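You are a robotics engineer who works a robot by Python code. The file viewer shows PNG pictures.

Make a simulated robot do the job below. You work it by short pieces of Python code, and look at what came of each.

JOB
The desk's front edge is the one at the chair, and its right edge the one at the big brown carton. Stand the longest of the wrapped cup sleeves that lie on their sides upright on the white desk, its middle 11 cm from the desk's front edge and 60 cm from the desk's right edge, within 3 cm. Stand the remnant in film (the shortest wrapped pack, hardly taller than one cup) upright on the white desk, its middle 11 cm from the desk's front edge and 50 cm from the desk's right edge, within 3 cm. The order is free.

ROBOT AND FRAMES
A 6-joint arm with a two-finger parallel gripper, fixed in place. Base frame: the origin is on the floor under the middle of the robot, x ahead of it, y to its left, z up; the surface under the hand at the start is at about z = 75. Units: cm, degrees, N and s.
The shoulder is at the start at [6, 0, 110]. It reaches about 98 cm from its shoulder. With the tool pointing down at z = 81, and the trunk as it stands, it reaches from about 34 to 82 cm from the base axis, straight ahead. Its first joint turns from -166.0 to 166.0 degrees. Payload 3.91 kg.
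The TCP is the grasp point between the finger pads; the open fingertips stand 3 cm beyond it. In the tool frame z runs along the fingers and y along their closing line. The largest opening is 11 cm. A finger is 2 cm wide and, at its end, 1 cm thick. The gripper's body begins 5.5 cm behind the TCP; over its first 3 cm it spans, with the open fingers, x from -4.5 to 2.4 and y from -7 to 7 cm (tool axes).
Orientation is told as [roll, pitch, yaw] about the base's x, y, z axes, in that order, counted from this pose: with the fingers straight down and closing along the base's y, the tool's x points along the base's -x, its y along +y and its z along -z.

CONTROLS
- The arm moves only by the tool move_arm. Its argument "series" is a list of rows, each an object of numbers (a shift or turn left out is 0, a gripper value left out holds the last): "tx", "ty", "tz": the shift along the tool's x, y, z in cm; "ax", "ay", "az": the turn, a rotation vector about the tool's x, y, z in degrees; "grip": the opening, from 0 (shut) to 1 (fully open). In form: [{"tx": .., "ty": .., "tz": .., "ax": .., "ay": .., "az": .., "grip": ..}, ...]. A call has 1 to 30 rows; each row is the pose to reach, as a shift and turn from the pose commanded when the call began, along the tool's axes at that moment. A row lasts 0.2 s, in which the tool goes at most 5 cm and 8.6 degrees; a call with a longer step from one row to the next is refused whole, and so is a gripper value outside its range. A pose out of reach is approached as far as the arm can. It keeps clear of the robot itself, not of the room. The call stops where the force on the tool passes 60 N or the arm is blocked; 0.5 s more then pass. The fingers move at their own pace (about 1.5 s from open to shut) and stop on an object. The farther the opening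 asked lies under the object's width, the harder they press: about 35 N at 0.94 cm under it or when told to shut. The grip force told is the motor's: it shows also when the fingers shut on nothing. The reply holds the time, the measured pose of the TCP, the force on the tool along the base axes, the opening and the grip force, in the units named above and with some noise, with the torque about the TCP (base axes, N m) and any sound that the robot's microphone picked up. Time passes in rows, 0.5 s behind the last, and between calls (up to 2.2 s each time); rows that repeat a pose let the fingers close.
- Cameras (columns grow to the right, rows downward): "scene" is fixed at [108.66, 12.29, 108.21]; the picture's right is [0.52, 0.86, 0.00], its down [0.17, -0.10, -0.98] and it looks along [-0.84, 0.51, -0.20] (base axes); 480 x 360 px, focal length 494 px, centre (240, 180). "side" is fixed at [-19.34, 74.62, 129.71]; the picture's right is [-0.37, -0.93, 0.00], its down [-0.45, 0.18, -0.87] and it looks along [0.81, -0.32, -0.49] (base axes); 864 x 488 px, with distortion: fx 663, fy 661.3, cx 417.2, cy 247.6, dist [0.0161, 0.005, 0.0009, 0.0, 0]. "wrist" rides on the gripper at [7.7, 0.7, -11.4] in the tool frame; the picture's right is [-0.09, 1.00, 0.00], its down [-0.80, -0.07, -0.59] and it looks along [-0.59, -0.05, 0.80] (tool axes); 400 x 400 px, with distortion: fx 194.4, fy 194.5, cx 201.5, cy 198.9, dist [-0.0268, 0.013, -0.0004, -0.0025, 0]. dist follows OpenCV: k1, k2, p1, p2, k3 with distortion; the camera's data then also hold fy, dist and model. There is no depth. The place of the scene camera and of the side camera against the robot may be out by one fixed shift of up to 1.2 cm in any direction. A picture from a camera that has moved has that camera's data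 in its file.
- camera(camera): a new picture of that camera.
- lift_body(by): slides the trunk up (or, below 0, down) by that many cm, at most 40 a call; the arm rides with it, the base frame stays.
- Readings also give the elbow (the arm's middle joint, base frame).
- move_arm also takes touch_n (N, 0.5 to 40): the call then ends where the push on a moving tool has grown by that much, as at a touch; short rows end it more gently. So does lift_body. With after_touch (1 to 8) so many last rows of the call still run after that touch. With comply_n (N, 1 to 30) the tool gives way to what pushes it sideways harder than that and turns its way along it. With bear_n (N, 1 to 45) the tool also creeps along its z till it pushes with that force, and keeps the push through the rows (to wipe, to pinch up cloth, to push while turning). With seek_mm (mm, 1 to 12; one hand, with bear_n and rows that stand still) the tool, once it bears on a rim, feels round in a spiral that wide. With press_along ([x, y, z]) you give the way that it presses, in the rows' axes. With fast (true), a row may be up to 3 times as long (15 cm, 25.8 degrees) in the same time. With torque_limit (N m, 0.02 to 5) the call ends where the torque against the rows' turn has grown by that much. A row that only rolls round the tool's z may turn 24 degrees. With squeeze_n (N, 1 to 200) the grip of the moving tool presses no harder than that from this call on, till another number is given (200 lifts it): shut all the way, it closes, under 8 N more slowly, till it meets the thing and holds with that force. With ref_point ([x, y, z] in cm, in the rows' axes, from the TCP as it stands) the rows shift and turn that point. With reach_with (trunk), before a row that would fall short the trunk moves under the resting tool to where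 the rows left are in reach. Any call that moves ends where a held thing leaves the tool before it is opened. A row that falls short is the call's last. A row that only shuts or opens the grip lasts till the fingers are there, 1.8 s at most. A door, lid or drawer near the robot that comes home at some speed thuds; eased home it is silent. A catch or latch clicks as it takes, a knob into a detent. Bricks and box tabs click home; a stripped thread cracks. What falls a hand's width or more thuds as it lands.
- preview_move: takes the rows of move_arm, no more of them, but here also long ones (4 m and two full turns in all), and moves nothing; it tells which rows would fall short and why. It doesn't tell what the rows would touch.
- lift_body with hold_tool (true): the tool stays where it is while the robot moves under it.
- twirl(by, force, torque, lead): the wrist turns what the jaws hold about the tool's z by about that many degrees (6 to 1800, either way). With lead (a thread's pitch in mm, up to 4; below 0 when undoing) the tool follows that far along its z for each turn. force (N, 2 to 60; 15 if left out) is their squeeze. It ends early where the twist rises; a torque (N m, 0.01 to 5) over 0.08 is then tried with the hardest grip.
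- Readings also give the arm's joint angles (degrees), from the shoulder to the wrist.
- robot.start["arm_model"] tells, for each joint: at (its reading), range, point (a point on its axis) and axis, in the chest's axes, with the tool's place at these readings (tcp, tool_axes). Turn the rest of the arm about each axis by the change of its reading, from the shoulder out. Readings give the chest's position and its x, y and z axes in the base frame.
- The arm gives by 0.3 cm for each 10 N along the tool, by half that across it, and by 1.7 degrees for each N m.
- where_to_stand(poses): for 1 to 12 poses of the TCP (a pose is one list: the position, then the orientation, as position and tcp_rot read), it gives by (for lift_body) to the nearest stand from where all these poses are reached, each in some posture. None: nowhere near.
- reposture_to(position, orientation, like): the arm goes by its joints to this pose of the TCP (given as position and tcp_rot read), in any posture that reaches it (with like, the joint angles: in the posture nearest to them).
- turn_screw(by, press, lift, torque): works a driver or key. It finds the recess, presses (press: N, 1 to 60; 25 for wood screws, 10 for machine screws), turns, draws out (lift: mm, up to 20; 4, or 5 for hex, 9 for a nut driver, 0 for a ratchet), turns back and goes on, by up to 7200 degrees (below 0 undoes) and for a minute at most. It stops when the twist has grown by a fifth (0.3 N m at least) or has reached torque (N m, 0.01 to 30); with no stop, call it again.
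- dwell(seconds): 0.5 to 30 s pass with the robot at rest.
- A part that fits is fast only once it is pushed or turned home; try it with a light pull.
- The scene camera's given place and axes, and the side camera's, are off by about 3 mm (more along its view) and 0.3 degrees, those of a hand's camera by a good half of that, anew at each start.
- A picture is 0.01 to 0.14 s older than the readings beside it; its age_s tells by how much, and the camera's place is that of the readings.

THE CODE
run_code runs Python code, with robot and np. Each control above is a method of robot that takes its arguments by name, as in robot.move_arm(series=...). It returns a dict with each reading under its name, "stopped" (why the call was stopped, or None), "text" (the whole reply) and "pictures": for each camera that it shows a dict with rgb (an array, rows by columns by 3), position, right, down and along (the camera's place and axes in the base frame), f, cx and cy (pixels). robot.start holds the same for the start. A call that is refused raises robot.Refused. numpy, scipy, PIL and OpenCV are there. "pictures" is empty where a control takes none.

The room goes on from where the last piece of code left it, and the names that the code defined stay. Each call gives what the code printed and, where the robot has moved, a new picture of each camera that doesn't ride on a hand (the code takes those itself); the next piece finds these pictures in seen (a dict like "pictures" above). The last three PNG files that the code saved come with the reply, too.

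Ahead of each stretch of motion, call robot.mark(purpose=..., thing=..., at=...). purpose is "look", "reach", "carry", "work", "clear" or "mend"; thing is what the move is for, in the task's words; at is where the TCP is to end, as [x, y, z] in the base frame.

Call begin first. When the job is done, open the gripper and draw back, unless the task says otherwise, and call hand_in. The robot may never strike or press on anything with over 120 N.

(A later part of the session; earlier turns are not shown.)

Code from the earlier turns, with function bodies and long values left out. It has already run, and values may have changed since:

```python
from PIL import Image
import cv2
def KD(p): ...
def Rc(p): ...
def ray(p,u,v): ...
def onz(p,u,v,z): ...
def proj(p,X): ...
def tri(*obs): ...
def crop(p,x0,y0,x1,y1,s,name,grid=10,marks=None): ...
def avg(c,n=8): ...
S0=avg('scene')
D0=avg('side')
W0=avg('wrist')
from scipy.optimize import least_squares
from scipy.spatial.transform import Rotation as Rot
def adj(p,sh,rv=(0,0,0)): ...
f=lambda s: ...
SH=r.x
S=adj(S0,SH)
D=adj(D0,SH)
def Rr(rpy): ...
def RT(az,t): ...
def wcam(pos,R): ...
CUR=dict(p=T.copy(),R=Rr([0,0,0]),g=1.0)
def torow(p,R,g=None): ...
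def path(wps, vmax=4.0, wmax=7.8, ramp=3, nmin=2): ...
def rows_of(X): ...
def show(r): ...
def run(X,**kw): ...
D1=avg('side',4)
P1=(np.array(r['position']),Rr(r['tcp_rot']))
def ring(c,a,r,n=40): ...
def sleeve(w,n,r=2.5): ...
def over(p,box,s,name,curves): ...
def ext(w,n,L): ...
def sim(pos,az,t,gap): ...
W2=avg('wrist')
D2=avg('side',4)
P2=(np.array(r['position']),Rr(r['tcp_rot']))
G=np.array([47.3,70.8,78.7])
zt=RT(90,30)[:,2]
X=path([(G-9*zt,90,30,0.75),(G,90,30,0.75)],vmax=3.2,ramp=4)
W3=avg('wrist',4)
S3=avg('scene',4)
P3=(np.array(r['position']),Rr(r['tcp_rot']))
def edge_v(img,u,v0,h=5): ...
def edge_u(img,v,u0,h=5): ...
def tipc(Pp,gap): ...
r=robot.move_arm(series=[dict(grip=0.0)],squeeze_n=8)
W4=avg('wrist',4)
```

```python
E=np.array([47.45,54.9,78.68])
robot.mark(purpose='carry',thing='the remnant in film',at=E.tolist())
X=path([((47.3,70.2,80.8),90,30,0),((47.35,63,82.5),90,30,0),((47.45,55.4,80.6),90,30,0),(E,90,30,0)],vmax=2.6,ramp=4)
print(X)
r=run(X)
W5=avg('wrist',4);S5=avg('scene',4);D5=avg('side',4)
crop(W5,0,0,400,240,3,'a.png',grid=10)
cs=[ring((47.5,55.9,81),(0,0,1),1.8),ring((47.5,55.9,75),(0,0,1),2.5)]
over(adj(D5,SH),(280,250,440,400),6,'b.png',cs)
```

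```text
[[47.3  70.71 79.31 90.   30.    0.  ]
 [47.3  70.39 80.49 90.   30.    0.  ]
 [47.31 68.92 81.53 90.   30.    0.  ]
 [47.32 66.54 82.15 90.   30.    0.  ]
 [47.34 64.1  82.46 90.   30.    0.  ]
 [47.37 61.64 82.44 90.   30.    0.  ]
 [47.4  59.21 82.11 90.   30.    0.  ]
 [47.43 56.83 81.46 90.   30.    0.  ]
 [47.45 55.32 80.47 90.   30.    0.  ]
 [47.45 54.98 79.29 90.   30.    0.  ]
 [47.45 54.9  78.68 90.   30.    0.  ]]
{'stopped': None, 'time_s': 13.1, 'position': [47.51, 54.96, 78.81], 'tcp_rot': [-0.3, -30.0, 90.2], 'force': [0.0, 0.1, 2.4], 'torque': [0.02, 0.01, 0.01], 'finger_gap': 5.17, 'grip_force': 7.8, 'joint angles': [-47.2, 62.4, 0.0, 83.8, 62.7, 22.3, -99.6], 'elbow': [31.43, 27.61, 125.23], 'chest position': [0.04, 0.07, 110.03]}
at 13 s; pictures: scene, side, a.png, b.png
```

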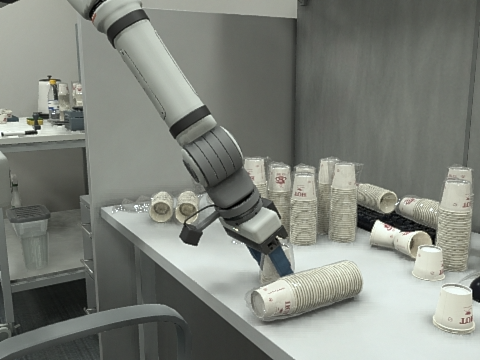

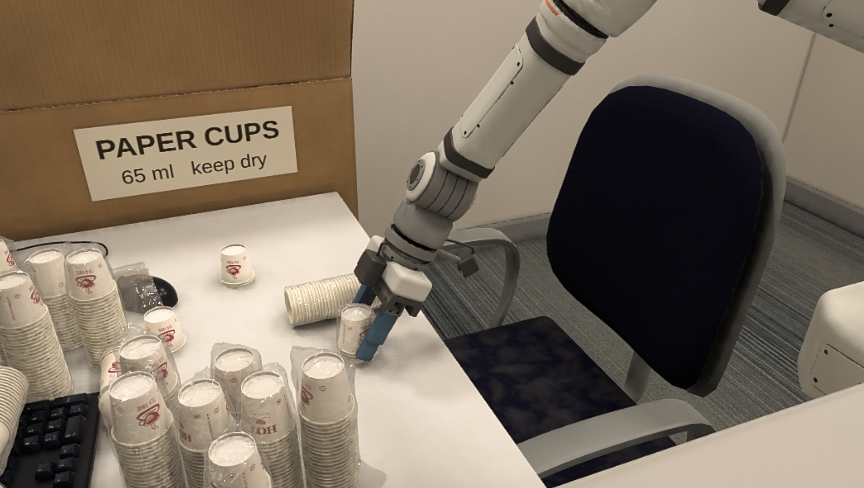

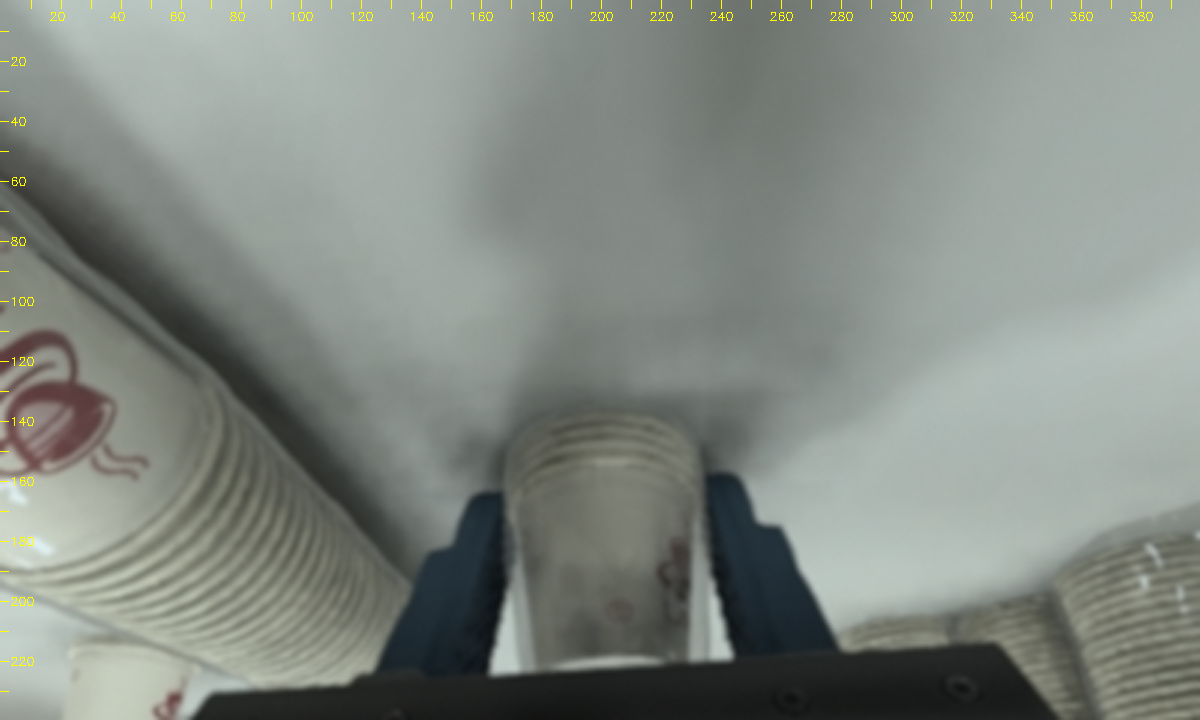

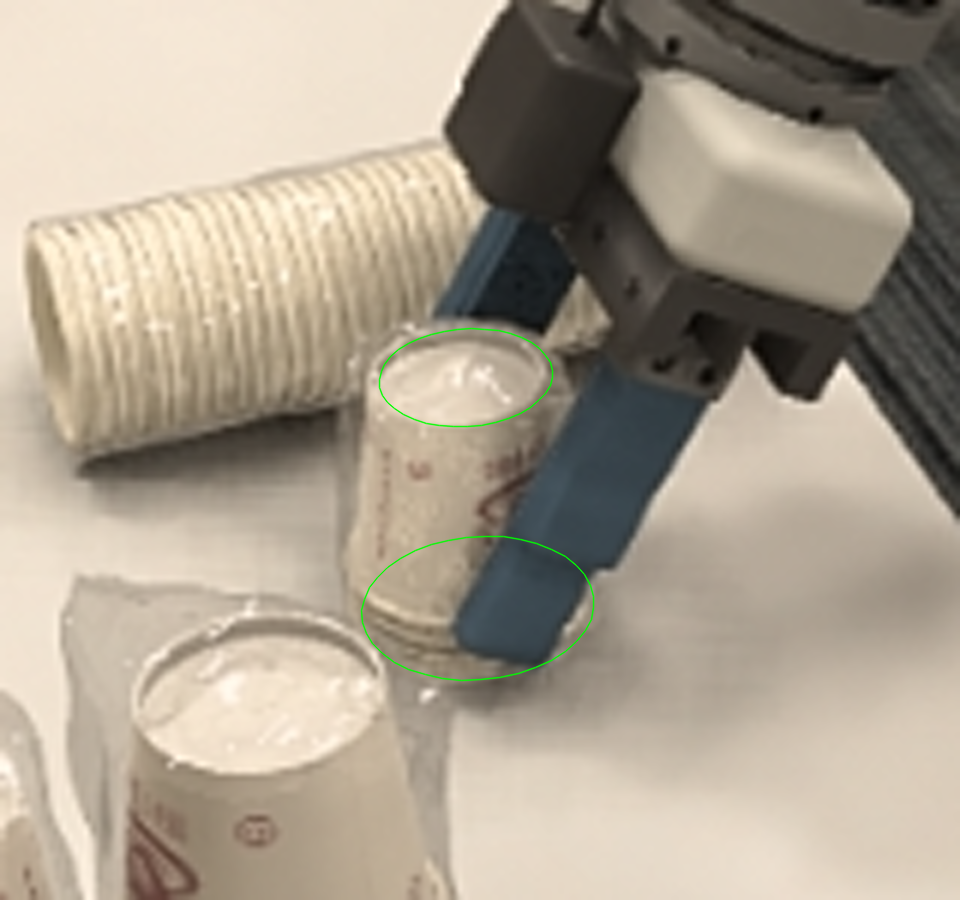

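```python
over(W5,(0,20,200,240),5,'a.png',sleeve((57.1,62.9,77.6),(57.1,46.1,77.55))+[ring((57.1,y,77.6),(0,1,0),2.5) for y in(54,58)])
def box(x0,x1,y0,y1,z0,z1,d=.5):
    g=np.meshgrid(*[np.linspace(a,b,max(2,int((b-a)/d)+1)) for a,b in((x0,x1),(y0,y1),(z0,z1))]); return np.stack([k.ravel() for k in g],1)
def hand(gap):
    h=gap/2
    return dict(fing=np.vstack([box(-1,1,h,h+1,0,3),box(-1,1,-h-1,-h,0,3),box(-1,1,h,h+1.6,-5.5,0),box(-1,1,-h-1.6,-h,-5.5,0)]),
      body=np.vstack([box(-4.5,2.4,-7,7,-8.5,-5.5,.7),box(-4.5,3.2,-7,7,-12,-8.5,1)]),cam=box(5.5,10,-1.3,2.7,-14.5,-10.5,1))
def dcyl(Pn,a,b,r):
    a=np.array(a,float);b=np.array(b,float);L=np.linalg.norm(b-a);u=(b-a)/L;s=(Pn-a)@u
    dr=np.linalg.norm(Pn-a-np.outer(s,u),axis=1)-r;ds=np.maximum(-s,s-L)
    return np.min(np.where((dr<0)&(ds<0),np.maximum(dr,ds),np.hypot(np.maximum(dr,0),np.maximum(ds,0))))
OB=dict(rem=((47.5,56,75),(47.5,56,81.3),2.7),A=((57.1,45.8,77.6),(57.1,62.9,77.6),2.6),s1=((26.1,65.2,75),(26.1,65.2,92),3),s2=((33.3,72.1,75),(33.3,72.1,89.5),3),cup=((71.5,67.9,75),(71.5,67.9,80),2.6))
def clear(X,obs,held=None):
    for x in X:
        R=RT(x[3],x[4]);parts=hand(max(x[5]*11,5.2))
        if held is not None: parts['held']=held
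        out={}
        for k,v in parts.items():
            Pn=x[:3]+v@R.T; d={o:dcyl(Pn,*OB[o]) for o in obs}
            m=Pn[:,1]>44.9
            if m.any(): d['desk']=Pn[m,2].min()-75
            o=sorted(d,key=d.get)[:2]; out[k]=' '.join(f'{q}:{d[q]:.1f}' for q in o)
        print(x.round(1),out)
TH=48; zt=RT(90,TH)[:,2]
C=np.array([57.1,53.1,77.6]); G2=C-1.4*zt; print(G2)
CUR['g']=0.73
X=path([((47.45,51.6,84.5),90,31,.73),((52.3,48,85.8),90,40,.73),(G2-7.5*zt,90,TH,.73),(G2,90,TH,.73)],vmax=3,ramp=4)
clear(X,['rem','A'])
print(robot.preview_move(series=rows_of(X))['text'])
```

```text
[57.1  52.06 78.54]
[47.4 54.6 79.4 90.  30.   0.7] {'fing': 'rem:1.3 desk:1.3', 'body': 'rem:3.2 A:3.4', 'cam': 'A:8.9 rem:9.7'}
[47.4 54.1 80.7 90.  30.1  0.7] {'fing': 'rem:1.3 A:2.0', 'body': 'A:4.6 rem:4.6', 'cam': 'A:9.9 rem:10.9'}
[47.4 53.1 82.7 90.  30.3  0.7] {'fing': 'rem:1.3 A:2.5', 'body': 'A:6.5 rem:6.8', 'cam': 'A:11.6 rem:12.8'}
[47.6 51.1 84.8 90.  31.5  0.7] {'fing': 'rem:2.4 A:3.5', 'body': 'A:8.3 rem:9.6', 'cam': 'A:13.8 rem:15.6'}
[49.8 49.3 85.5 90.  35.6  0.7] {'fing': 'A:2.8 rem:3.0', 'body': 'A:8.6 rem:11.3', 'cam': 'A:13.9 rem:17.4'}
[52.4 47.9 85.8 90.  40.2  0.7] {'fing': 'A:2.7 rem:3.9', 'body': 'A:8.9 rem:12.4', 'cam': 'A:13.7 rem:18.7'}
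[55.1 47.  85.1 90.  44.8  0.7] {'fing': 'A:2.5 rem:4.6', 'body': 'A:8.3 rem:12.6', 'cam': 'A:13.2 rem:19.6'}
[57.1 46.5 83.3 90.  48.   0.7] {'fing': 'A:2.4 rem:5.4', 'body': 'A:7.0 rem:12.1', 'cam': 'A:12.3 rem:20.0'}
[57.1 48.4 81.  90.  48.   0.7] {'fing': 'A:1.5 desk:3.3', 'body': 'A:4.1 rem:9.2', 'cam': 'A:9.7 rem:17.8'}
[57.1 50.2 79.7 90.  48.   0.7] {'fing': 'A:1.4 desk:2.0', 'body': 'A:1.9 rem:7.1', 'cam': 'A:7.5 rem:16.0'}
[57.1 51.4 78.9 90.  48.   0.7] {'fing': 'desk:1.2 A:1.4', 'body': 'A:0.6 rem:5.7', 'cam': 'A:6.1 rem:14.8'}
[57.1 52.1 78.5 90.  48.   0.7] {'fing': 'desk:0.8 A:1.4', 'body': 'A:0.2 rem:5.0', 'cam': 'A:5.4 rem:14.2'}
every row is in reach
at 13 s; pictures: scene, side, a.png
```

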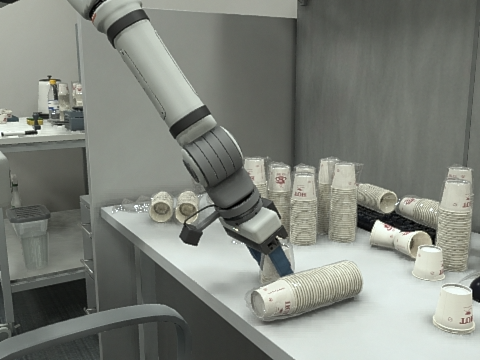

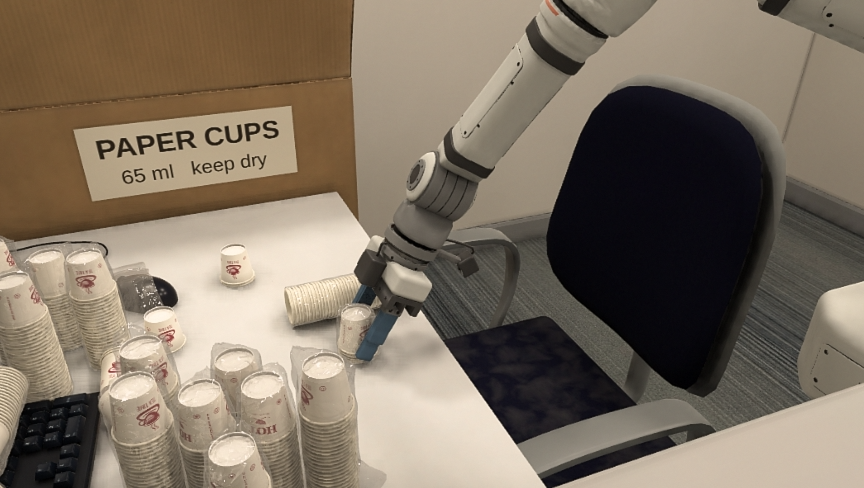

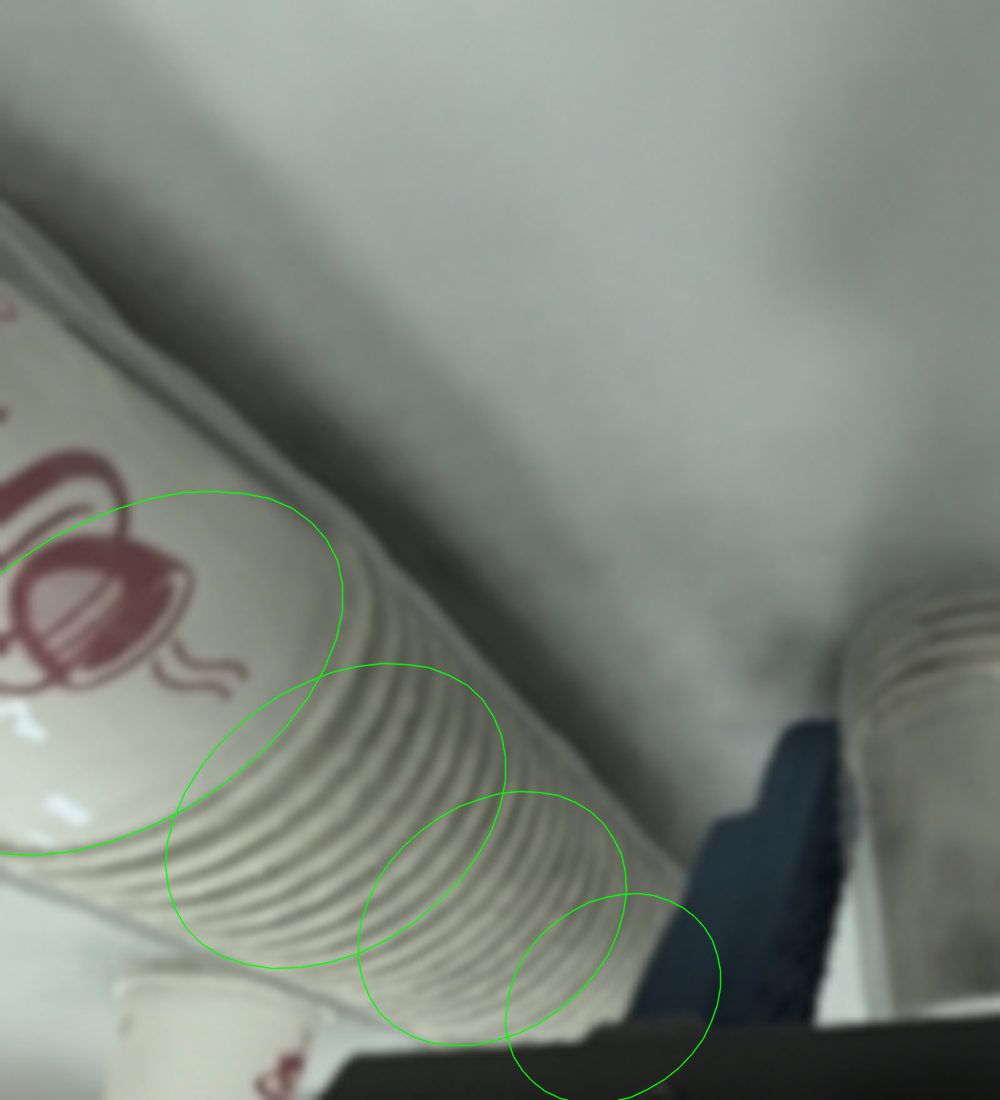

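```python
robot.mark(purpose='clear',thing='the remnant in film',at=[47.45,51.6,84.5])
r=robot.move_arm(series=[dict(grip=0.73)]); show(r); CUR['g']=0.73
assert r['finger_gap']>7.3
TH=46; zt=RT(90,TH)[:,2]
C=np.array([56.95,53.1,77.65]); G2=C-1.3*zt; print(G2)
robot.mark(purpose='reach',thing='the longest lying cup sleeve',at=G2.tolist())
X=path([((47.45,51.6,84.5),90,31,.73),((52.3,48.2,86),90,39,.73),(G2-7.5*zt,90,TH,.73),(G2,90,TH,.73)],vmax=2.8,ramp=4)
r=run(X)
W6=avg('wrist',4);S6=avg('scene',4);D6=avg('side',4); P6=(np.array(r['position']),Rr(r['tcp_rot']))
crop(W6,0,0,400,240,3,'a.png',grid=10)
crop(S6,180,190,390,340,6,'b.png',grid=10)
crop(D6,270,220,480,380,6,'c.png',grid=10)
```

```text
{'stopped': None, 'time_s': 13.8, 'position': [47.52, 54.96, 78.77], 'tcp_rot': [-0.3, -30.0, 90.2], 'force': [0.6, 0.3, -0.4], 'torque': [0.01, -0.02, -0.03], 'finger_gap': 8.08, 'grip_force': 0.0, 'joint angles': [-47.2, 62.4, 0.0, 83.8, 62.7, 22.4, -99.6], 'elbow': [31.43, 27.61, 125.23], 'chest position': [0.05, 0.08, 110.02]}
[56.95 52.16 78.55]
{'stopped': None, 'time_s': 16.8, 'position': [56.96, 52.26, 78.6], 'tcp_rot': [-0.4, -45.9, 90.3], 'force': [0.1, 0.1, -0.1], 'torque': [-0.01, 0.01, 0.0], 'finger_gap': 8.08, 'grip_force': 0.1, 'joint angles': [-36.4, 69.1, 0.0, 75.3, 84.1, 35.4, -126.4], 'elbow': [37.1, 23.0, 120.59], 'chest position': [0.05, 0.09, 110.02]}
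at 17 s; pictures: scene, side, a.png, b.png, c.png
```

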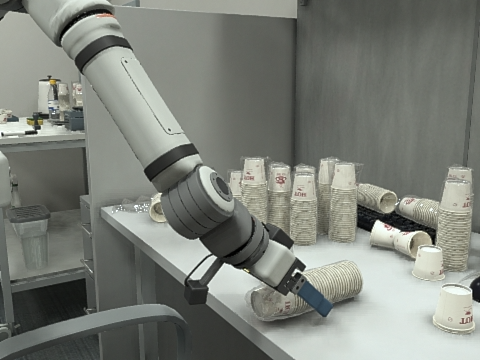

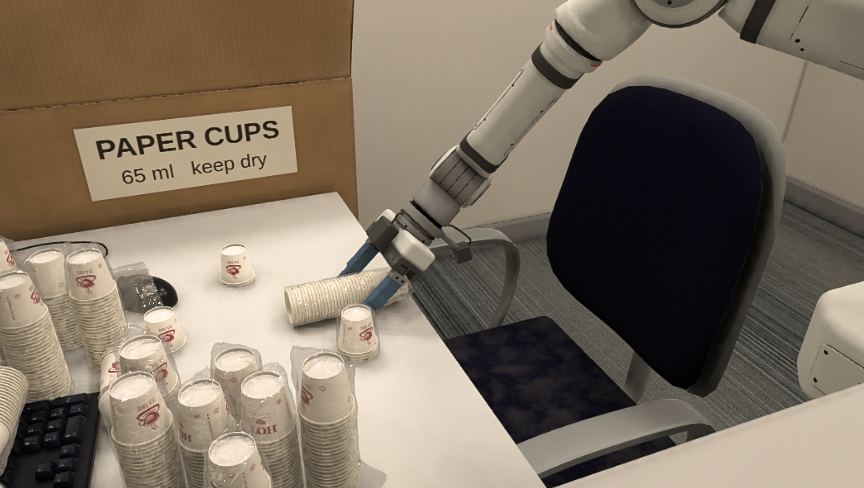

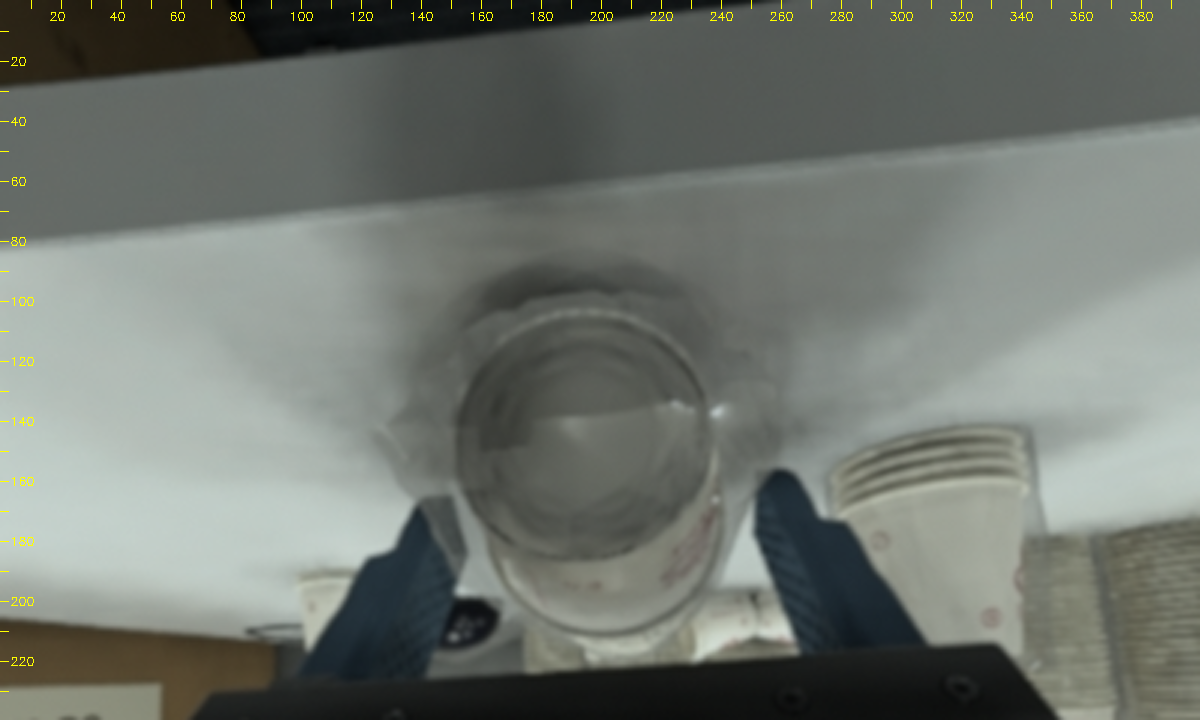

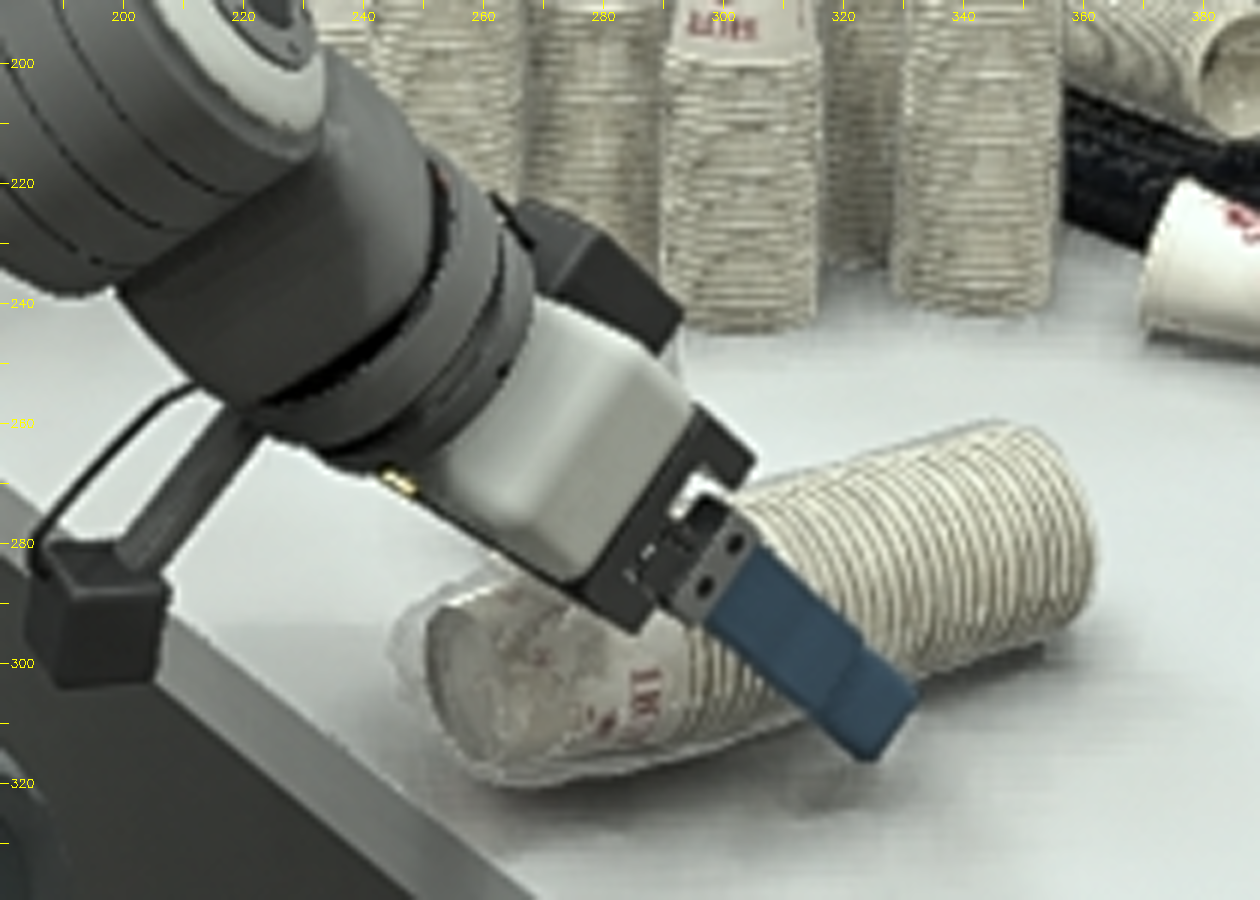

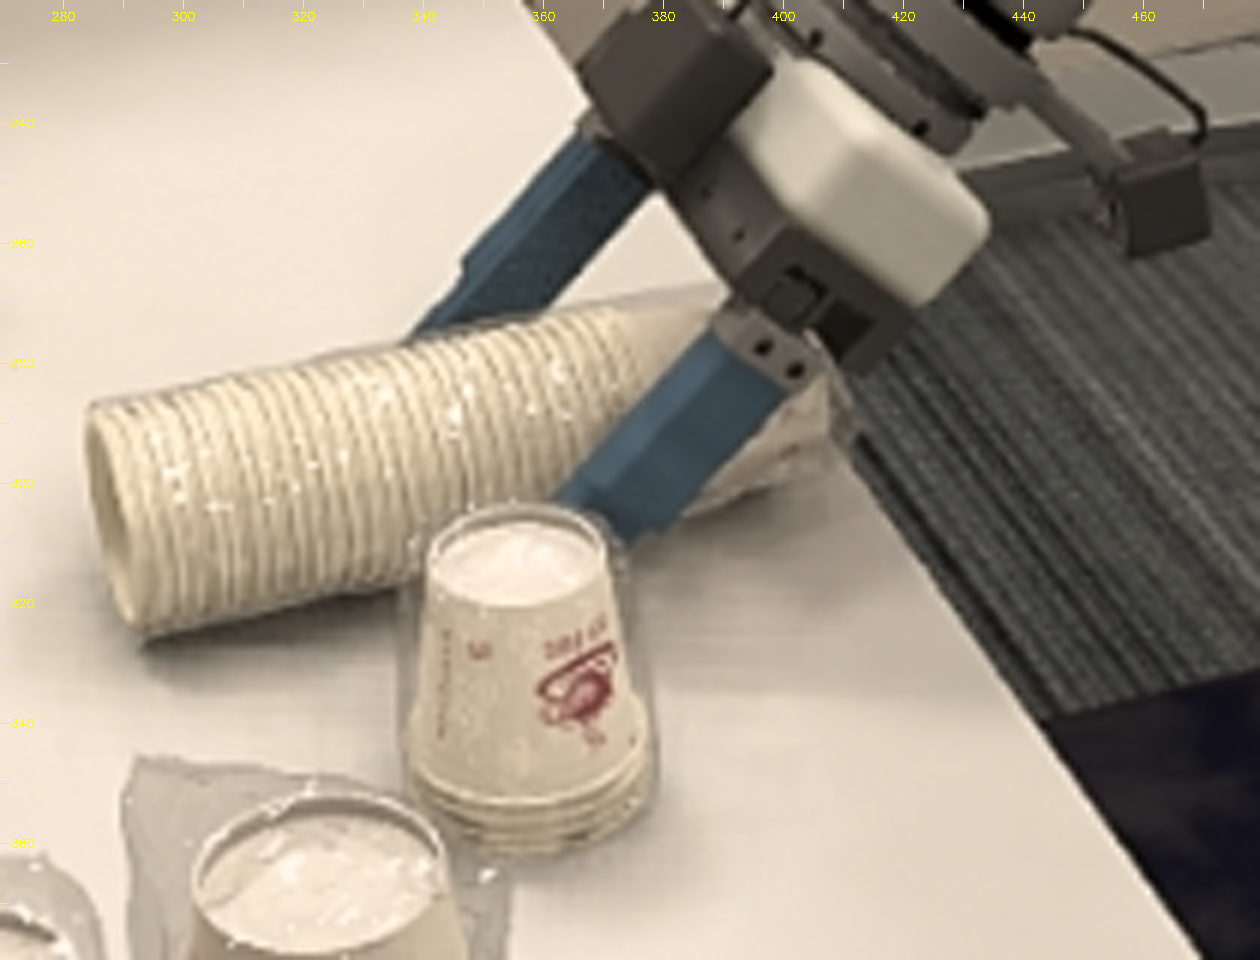

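```python
r=robot.move_arm(series=[dict(grip=0.0)],squeeze_n=14); CUR['g']=0.0; show(r)
W7=avg('wrist',4);S7=avg('scene',4);D7=avg('side',4); P7=(np.array(r['position']),Rr(r['tcp_rot']))
Rg=P7[1]
wT=Rg.T@(np.array([56.95,62.95,77.65])-P7[0]); nT=Rg.T@(np.array([56.95,46.0,77.6])-P7[0])
held=np.vstack([ring(wT+(nT-wT)*k,nT-wT,2.6,16) for k in np.linspace(0,1,18)])
Rf=RT(0,TH-90); F=np.array([37.5,55.9,75])-Rf@wT; print('final TCP',F,'axis',Rf@(nT-wT))
X=path([((56.95,52.2,83),90,44,0),((54,53.3,92),66,16,0),((46,55.2,95),26,-24,0),(F+[0.3,0,5.5],0,TH-90,0),(F+[0,0,1.2],0,TH-90,0)],vmax=3.2,wmax=7.5,ramp=3)
print(len(X)); clear(X,['rem','s1','s2','cup'],held)
print(robot.preview_move(series=rows_of(X))['text'])
AM=robot.start['arm_model']
def fk(q):
    Rm=np.eye(3);t=np.zeros(3)
    for i in range(7):
        a=np.array(AM['axis'][i]);
        if not a.any(): continue
        Ri=Rot.from_rotvec(a/np.linalg.norm(a)*np.radians(q[i]-AM['at'][i])).as_matrix(); p=np.array(AM['point'][i])
        t=t+Rm@(p-Ri@p); Rm=Rm@Ri
    return Rm@np.array(AM['tcp'])+t+[0,0,110], Rm@np.array(AM['tool_axes']).T
q=np.array(r['joint angles'])
for x in X:
    def e(q):
        p,R=fk(q); return np.r_[p-x[:3],30*Rot.from_matrix(R@RT(x[3],x[4]).T).as_rotvec(),q[2]]
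    q=least_squares(e,q).x; print(q.round(0))
crop(W7,100,60,300,240,4,'a.png')
```

```text
{'stopped': None, 'time_s': 19.2, 'position': [56.96, 52.24, 78.64], 'tcp_rot': [-0.2, -45.8, 90.0], 'force': [0.7, 0.3, 0.6], 'torque': [0.04, -0.05, -0.04], 'finger_gap': 5.06, 'grip_force': 12.8, 'joint angles': [-36.4, 69.1, 0.0, 75.3, 84.0, 35.4, -126.2], 'elbow': [37.19, 23.04, 120.8], 'chest position': [0.05, 0.08, 110.03]}
final TCP [38.45 55.86 85.71] axis [-0.11 -0.04 16.95]
22
[57.  52.2 79.6 90.  45.8  0. ] {'fing': 'desk:1.8 rem:3.2', 'body': 'rem:5.5 desk:6.7', 'cam': 'rem:14.0 cup:27.7', 'held': 'desk:1.0 rem:4.2'}
[57.  52.2 81.8 90.  44.9  0. ] {'fing': 'rem:3.2 desk:3.9', 'body': 'rem:6.9 desk:9.0', 'cam': 'rem:14.4 cup:28.0', 'held': 'desk:3.0 rem:4.2'}
[56.8 52.3 84.9 88.8 41.4  0. ] {'fing': 'rem:3.6 desk:7.0', 'body': 'rem:9.0 desk:12.5', 'cam': 'rem:15.5 cup:28.9', 'held': 'rem:4.5 desk:5.6'}
[56.3 52.5 87.5 84.2 35.6  0. ] {'fing': 'rem:4.4 desk:9.4', 'body': 'rem:10.7 desk:15.5', 'cam': 'rem:16.6 cup:30.3', 'held': 'rem:5.3 desk:7.1'}
[55.7 52.7 89.2 79.2 30.   0. ] {'fing': 'rem:5.4 desk:11.1', 'body': 'rem:12.1 desk:17.7', 'cam': 'rem:17.6 s1:30.5', 'held': 'rem:5.9 desk:7.8'}
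[55.1 52.9 90.5 74.1 24.6  0. ] {'fing': 'rem:6.3 desk:12.4', 'body': 'rem:13.5 desk:19.5', 'cam': 'rem:18.7 s1:29.0', 'held': 'rem:6.3 desk:8.3'}
[54.4 53.2 91.5 68.9 19.1  0. ] {'fing': 'rem:7.2 desk:13.4', 'body': 'rem:14.7 s2:20.0', 'cam': 'rem:19.8 desk:24.3', 'held': 'rem:6.5 desk:8.5'}
[53.7 53.4 92.3 63.8 13.6  0. ] {'fing': 'rem:7.8 desk:14.1', 'body': 'rem:15.8 s2:19.4', 'cam': 'rem:20.7 desk:25.7', 'held': 'rem:6.3 desk:8.6'}
[52.8 53.7 92.9 58.7  8.1  0. ] {'fing': 'rem:8.5 desk:14.8', 'body': 'rem:16.7 s2:18.9', 'cam': 'rem:21.6 s1:25.6', 'held': 'rem:5.8 desk:8.5'}
[51.9 53.9 93.5 53.6  2.7  0. ] {'fing': 'rem:9.2 desk:15.5', 'body': 'rem:17.6 s2:18.5', 'cam': 'rem:22.6 s1:24.7', 'held': 'rem:5.2 desk:8.6'}
[50.9 54.2 94.  48.4 -2.7  0. ] {'fing': 'rem:9.6 desk:15.9', 'body': 's2:18.0 rem:18.1', 'cam': 'rem:23.5 s1:23.9', 'held': 'rem:4.2 desk:8.6'}
[49.8 54.5 94.4 43.1 -8.   0. ] {'fing': 'rem:10.0 desk:16.3', 'body': 's2:17.5 s1:18.0', 'cam': 's1:23.2 rem:24.3', 'held': 'rem:3.1 desk:8.6'}
[ 48.7  54.7  94.7  37.7 -13.3   0. ] {'fing': 'rem:10.3 desk:16.6', 'body': 's2:17.1 s1:17.6', 'cam': 's1:22.7 s2:24.2', 'held': 'rem:2.4 desk:8.7'}
[ 47.4  55.   94.9  32.3 -18.4   0. ] {'fing': 'rem:10.5 s2:15.7', 'body': 's2:16.6 s1:17.2', 'cam': 's1:22.3 s2:23.7', 'held': 'rem:2.4 desk:8.7'}
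[ 46.2  55.2  95.   26.7 -23.4   0. ] {'fing': 'rem:10.6 s2:14.7', 'body': 's2:16.1 s1:16.9', 'cam': 's1:22.0 s2:23.2', 'held': 'rem:2.4 desk:8.7'}
[ 44.8  55.4  94.9  20.9 -28.2   0. ] {'fing': 'rem:10.5 s2:13.7', 'body': 's2:15.5 rem:16.3', 'cam': 's1:21.6 s2:22.6', 'held': 'rem:2.4 desk:8.6'}
[ 43.2  55.5  94.5  15.  -32.8   0. ] {'fing': 'rem:10.5 s1:12.4', 'body': 's2:14.8 rem:15.3', 'cam': 's1:21.0 s2:21.9', 'held': 'rem:2.6 desk:8.2'}
[ 41.6  55.7  93.8   9.  -37.3   0. ] {'fing': 'rem:10.5 s1:10.9', 'body': 's2:13.9 rem:14.2', 'cam': 's1:20.2 s2:21.1', 'held': 'rem:2.1 desk:7.8'}
[ 39.9  55.8  92.8   3.  -41.8   0. ] {'fing': 's1:9.4 s2:10.5', 'body': 'rem:12.6 s2:12.8', 'cam': 's1:19.1 s2:19.9', 'held': 'rem:3.0 desk:6.9'}
[ 38.6  55.9  90.1   0.  -44.    0. ] {'fing': 's1:8.3 rem:9.8', 'body': 'rem:9.6 s2:10.8', 'cam': 's1:16.8 s2:17.7', 'held': 'desk:4.4 rem:4.6'}
[ 38.5  55.9  88.    0.  -44.    0. ] {'fing': 's1:8.2 rem:8.4', 'body': 'rem:7.5 s2:9.7', 'cam': 's1:15.3 s2:16.3', 'held': 'desk:2.2 rem:4.7'}
[ 38.5  55.9  86.9   0.  -44.    0. ] {'fing': 'rem:7.7 s1:8.1', 'body': 'rem:6.4 s2:9.3', 'cam': 's1:14.6 s2:15.7', 'held': 'desk:1.2 rem:4.7'}
every row is in reach
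[ -36.   68.    0.   76.   83.   36. -125.]
[ -37.   65.    0.   77.   80.   35. -122.]
[ -37.   61.    0.   79.   72.   33. -112.]
[-40.  57.  -0.  80.  58.  29. -93.]
[-42.  55.   0.  79.  41.  27. -72.]
[-44.  54.   0.  78.  25.  30. -50.]
[-46.  53.  -0.  75.  13.  35. -33.]
[-47.  54.  -0.  71.   6.  42. -21.]
[-48.  55.  -0.  67.   2.  50. -11.]
[-50.  57.  -0.  62.   0.  58.  -4.]
[-50.  59.   0.  56.   0.  67.   2.]
[-51.  62.  -0.  50.   1.  75.   7.]
[-51.  65.  -0.  45.   3.  83.  13.]
[-51.  68.   0.  39.   6.  90.  18.]
[-51.  70.   0.  35.  10.  96.  24.]
[-51.  71.   0.  34.  14.  99.  29.]
[-51.  71.  -0.  36.  19. 100.  34.]
[-50.  71.   0.  40.  24.  98.  39.]
[-50.  69.  -0.  46.  29.  95.  42.]
[-50.  70.  -0.  50.  32.  92.  42.]
[-50.  72.   0.  49.  32.  90.  41.]
[-50.  73.   0.  49.  32.  90.  41.]
at 19 s; pictures: scene, side, a.png
```

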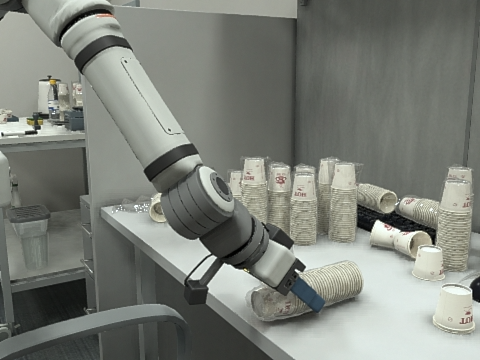

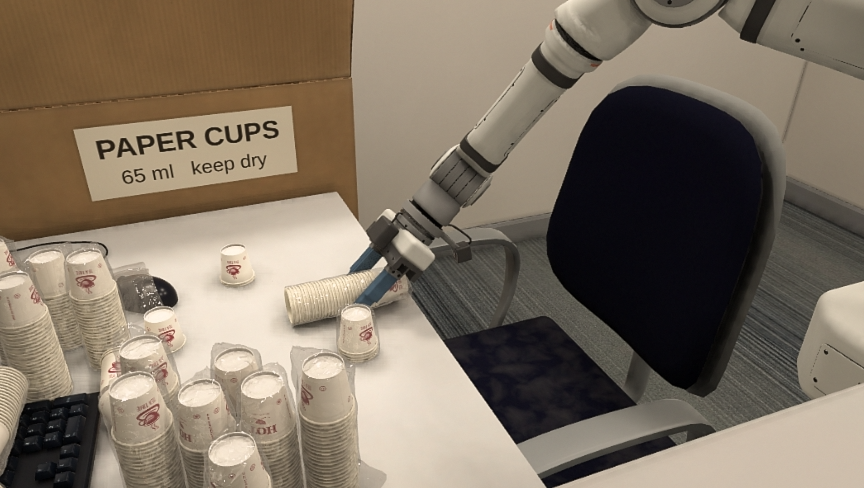

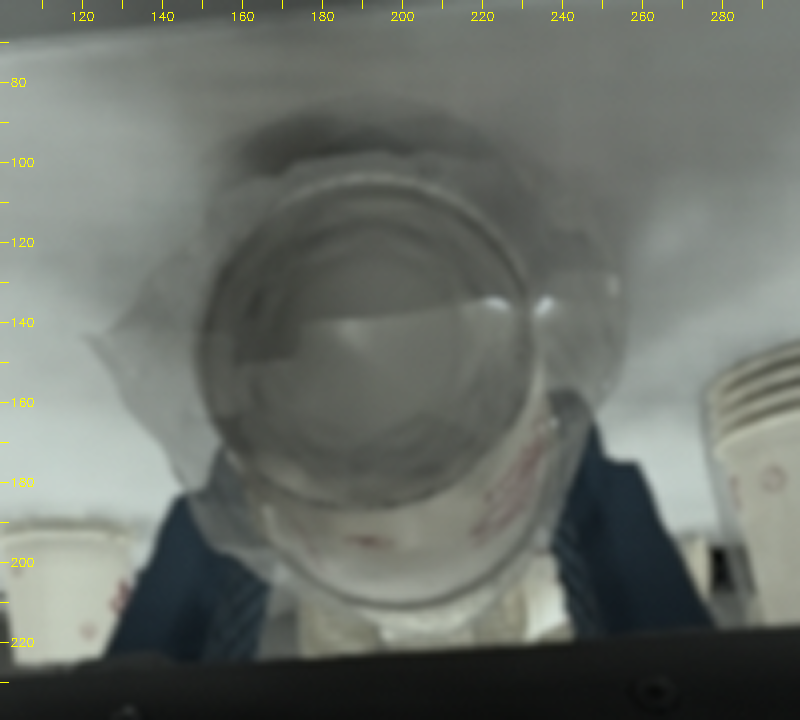

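```python
robot.mark(purpose='carry',thing='the longest lying cup sleeve',at=F.tolist())
X=path([((56.95,52.2,83),90,44,0),((53.5,53.3,92.5),66,16,0),((45,55.0,96),26,-24,0),(F+[0.3,0,6],0,TH-90,0),(F+[0,0,1.2],0,TH-90,0)],vmax=3.0,wmax=6.4,ramp=3)
print(len(X)); t=robot.preview_move(series=rows_of(X))['text']; print(t)
assert 'every row' in t
r=run(X)
W8=avg('wrist',4);S8=avg('scene',4);D8=avg('side',4); P8=(np.array(r['position']),Rr(r['tcp_rot']))
cs=sleeve(P8[0]+P8[1]@wT,P8[0]+P8[1]@nT)
over(adj(S8,SH),(170,110,330,290),6,'a.png',cs)
over(adj(D8,SH),(290,220,470,430),5,'b.png',cs)
crop(W8,100,60,300,240,4,'c.png')
print(P8[0]+P8[1]@wT,P8[0]+P8[1]@nT)
```

```text
26
every row is in reach
{'stopped': 'stopped in row 11: the held thing left the tool; the commanded pose is now the measured one', 'time_s': 21.6, 'position': [53.33, 53.44, 92.85], 'tcp_rot': [-0.1, -14.8, 65.0], 'force': [0.0, 0.3, 0.2], 'torque': [0.0, 0.02, 0.0], 'finger_gap': 2.75, 'grip_force': 0.0, 'joint angles': [-47.2, 52.8, 0.0, 73.0, 6.7, 40.2, -22.4], 'elbow': [29.29, 25.3, 131.23], 'chest position': [0.06, 0.08, 110.03]}
[56.97 61.31 86.49] [50.84 48.11 95.17]
at 23 s; pictures: scene, side, a.png, b.png, c.png
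```

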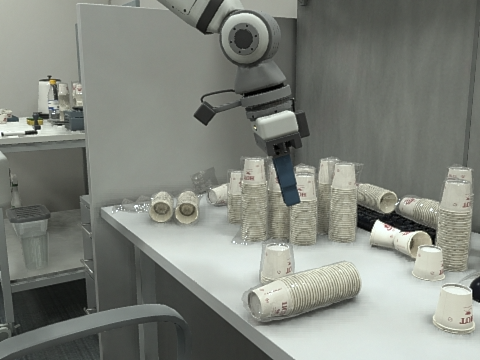

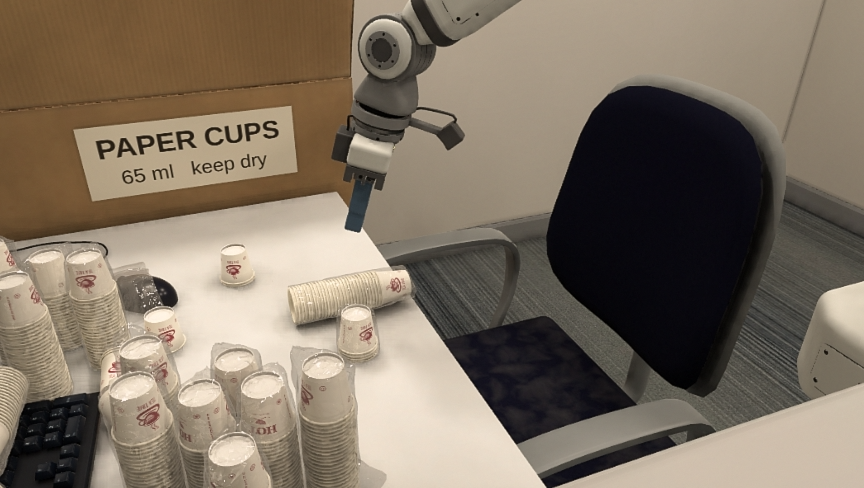

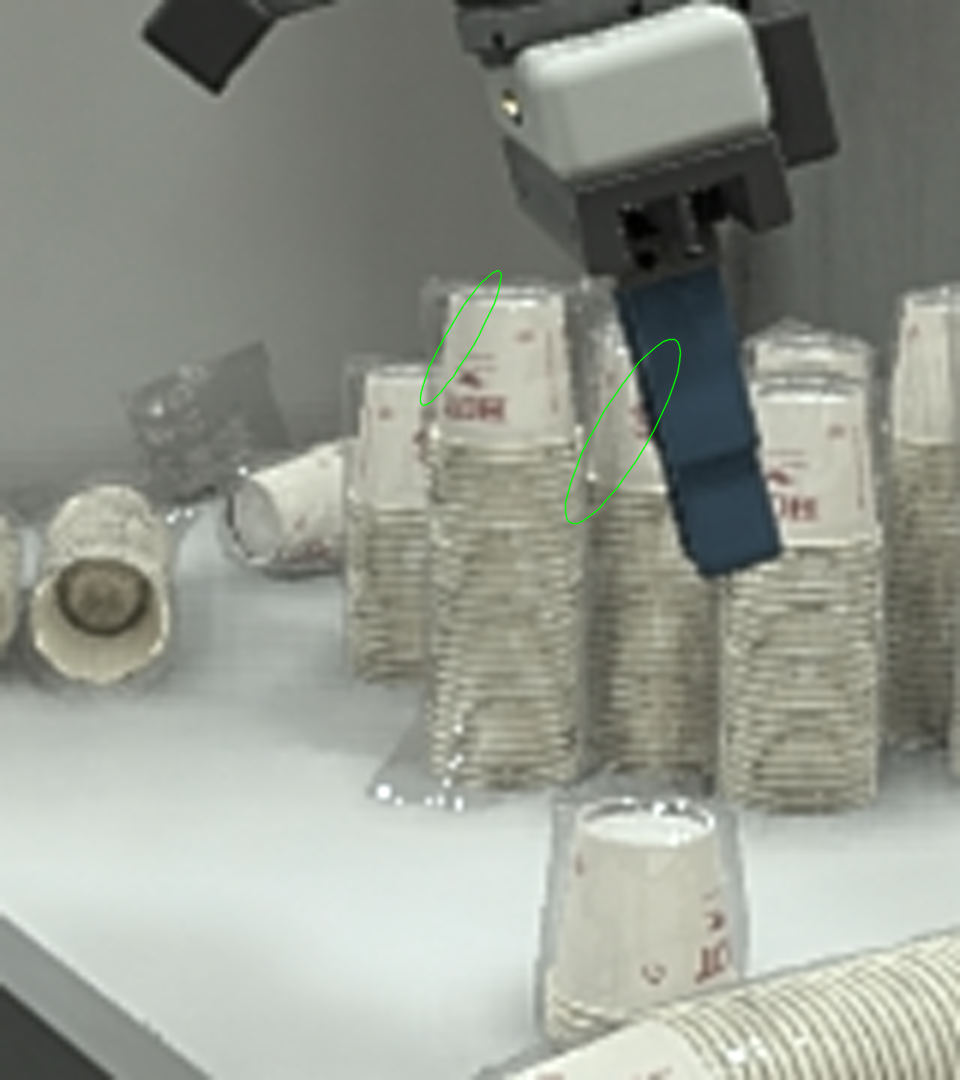

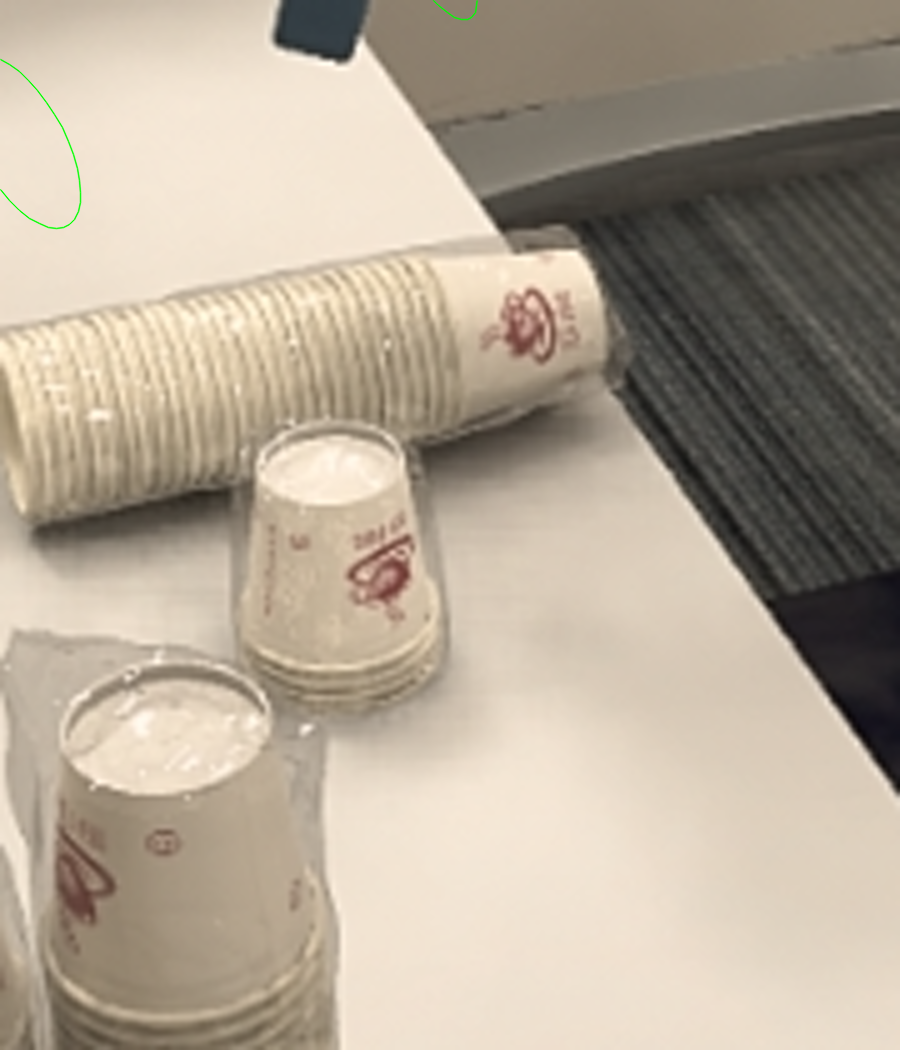

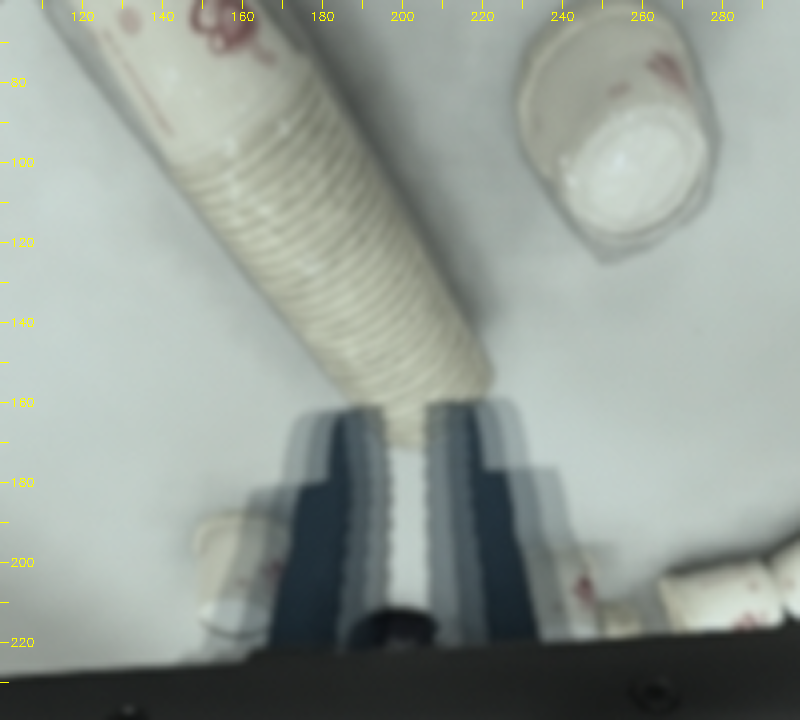

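```python
print(r['text'])
W9=avg('wrist',6);S9=avg('scene',6);D9=avg('side',6)
rr=robot.camera(camera='wrist'); print(rr['text'])
def pair(ps,box,s,name):
    x0,y0,x1,y1=box
    Image.fromarray(np.vstack([cv2.resize(np.ascontiguousarray(p['rgb'][y0:y1,x0:x1]),None,fx=s,fy=s,interpolation=cv2.INTER_CUBIC) for p in ps])).save(name)
pair([S0,S7,S9],(230,250,380,330),6,'a.png')
pair([D0,D7,D9],(270,255,430,335),6,'b.png')
over(W9,(60,0,320,230),5,'c.png',sleeve((57.0,62.4,77.65),(57.1,45.6,77.55))+[ring((47.5,55.9,81),(0,0,1),1.8)])
```

```text
time_s: 21.6
position: [53.33, 53.44, 92.85]
tcp_rot: [-0.1, -14.8, 65.0]
force: [0.0, 0.3, 0.2]
torque: [0.0, 0.02, 0.0]
finger_gap: 2.75
grip_force: 0.0
joint angles: [-47.2, 52.8, 0.0, 73.0, 6.7, 40.2, -22.4]
elbow: [29.29, 25.3, 131.23]
joints allow a turn about the tool's z of: [190.0, -150.0]
trunk travel left (down, up): [-52.5, 8.5]
chest position: [0.06, 0.08, 110.03]
chest axes: [[1.0, 0.0, -0.0003], [0.0, 1.0, -0.0001], [0.0003, 0.0001, 1.0]]
stopped in row 11: the held thing left the tool; the commanded pose is now the measured one
taken
at 23 s; pictures: a.png, b.png, c.png
```

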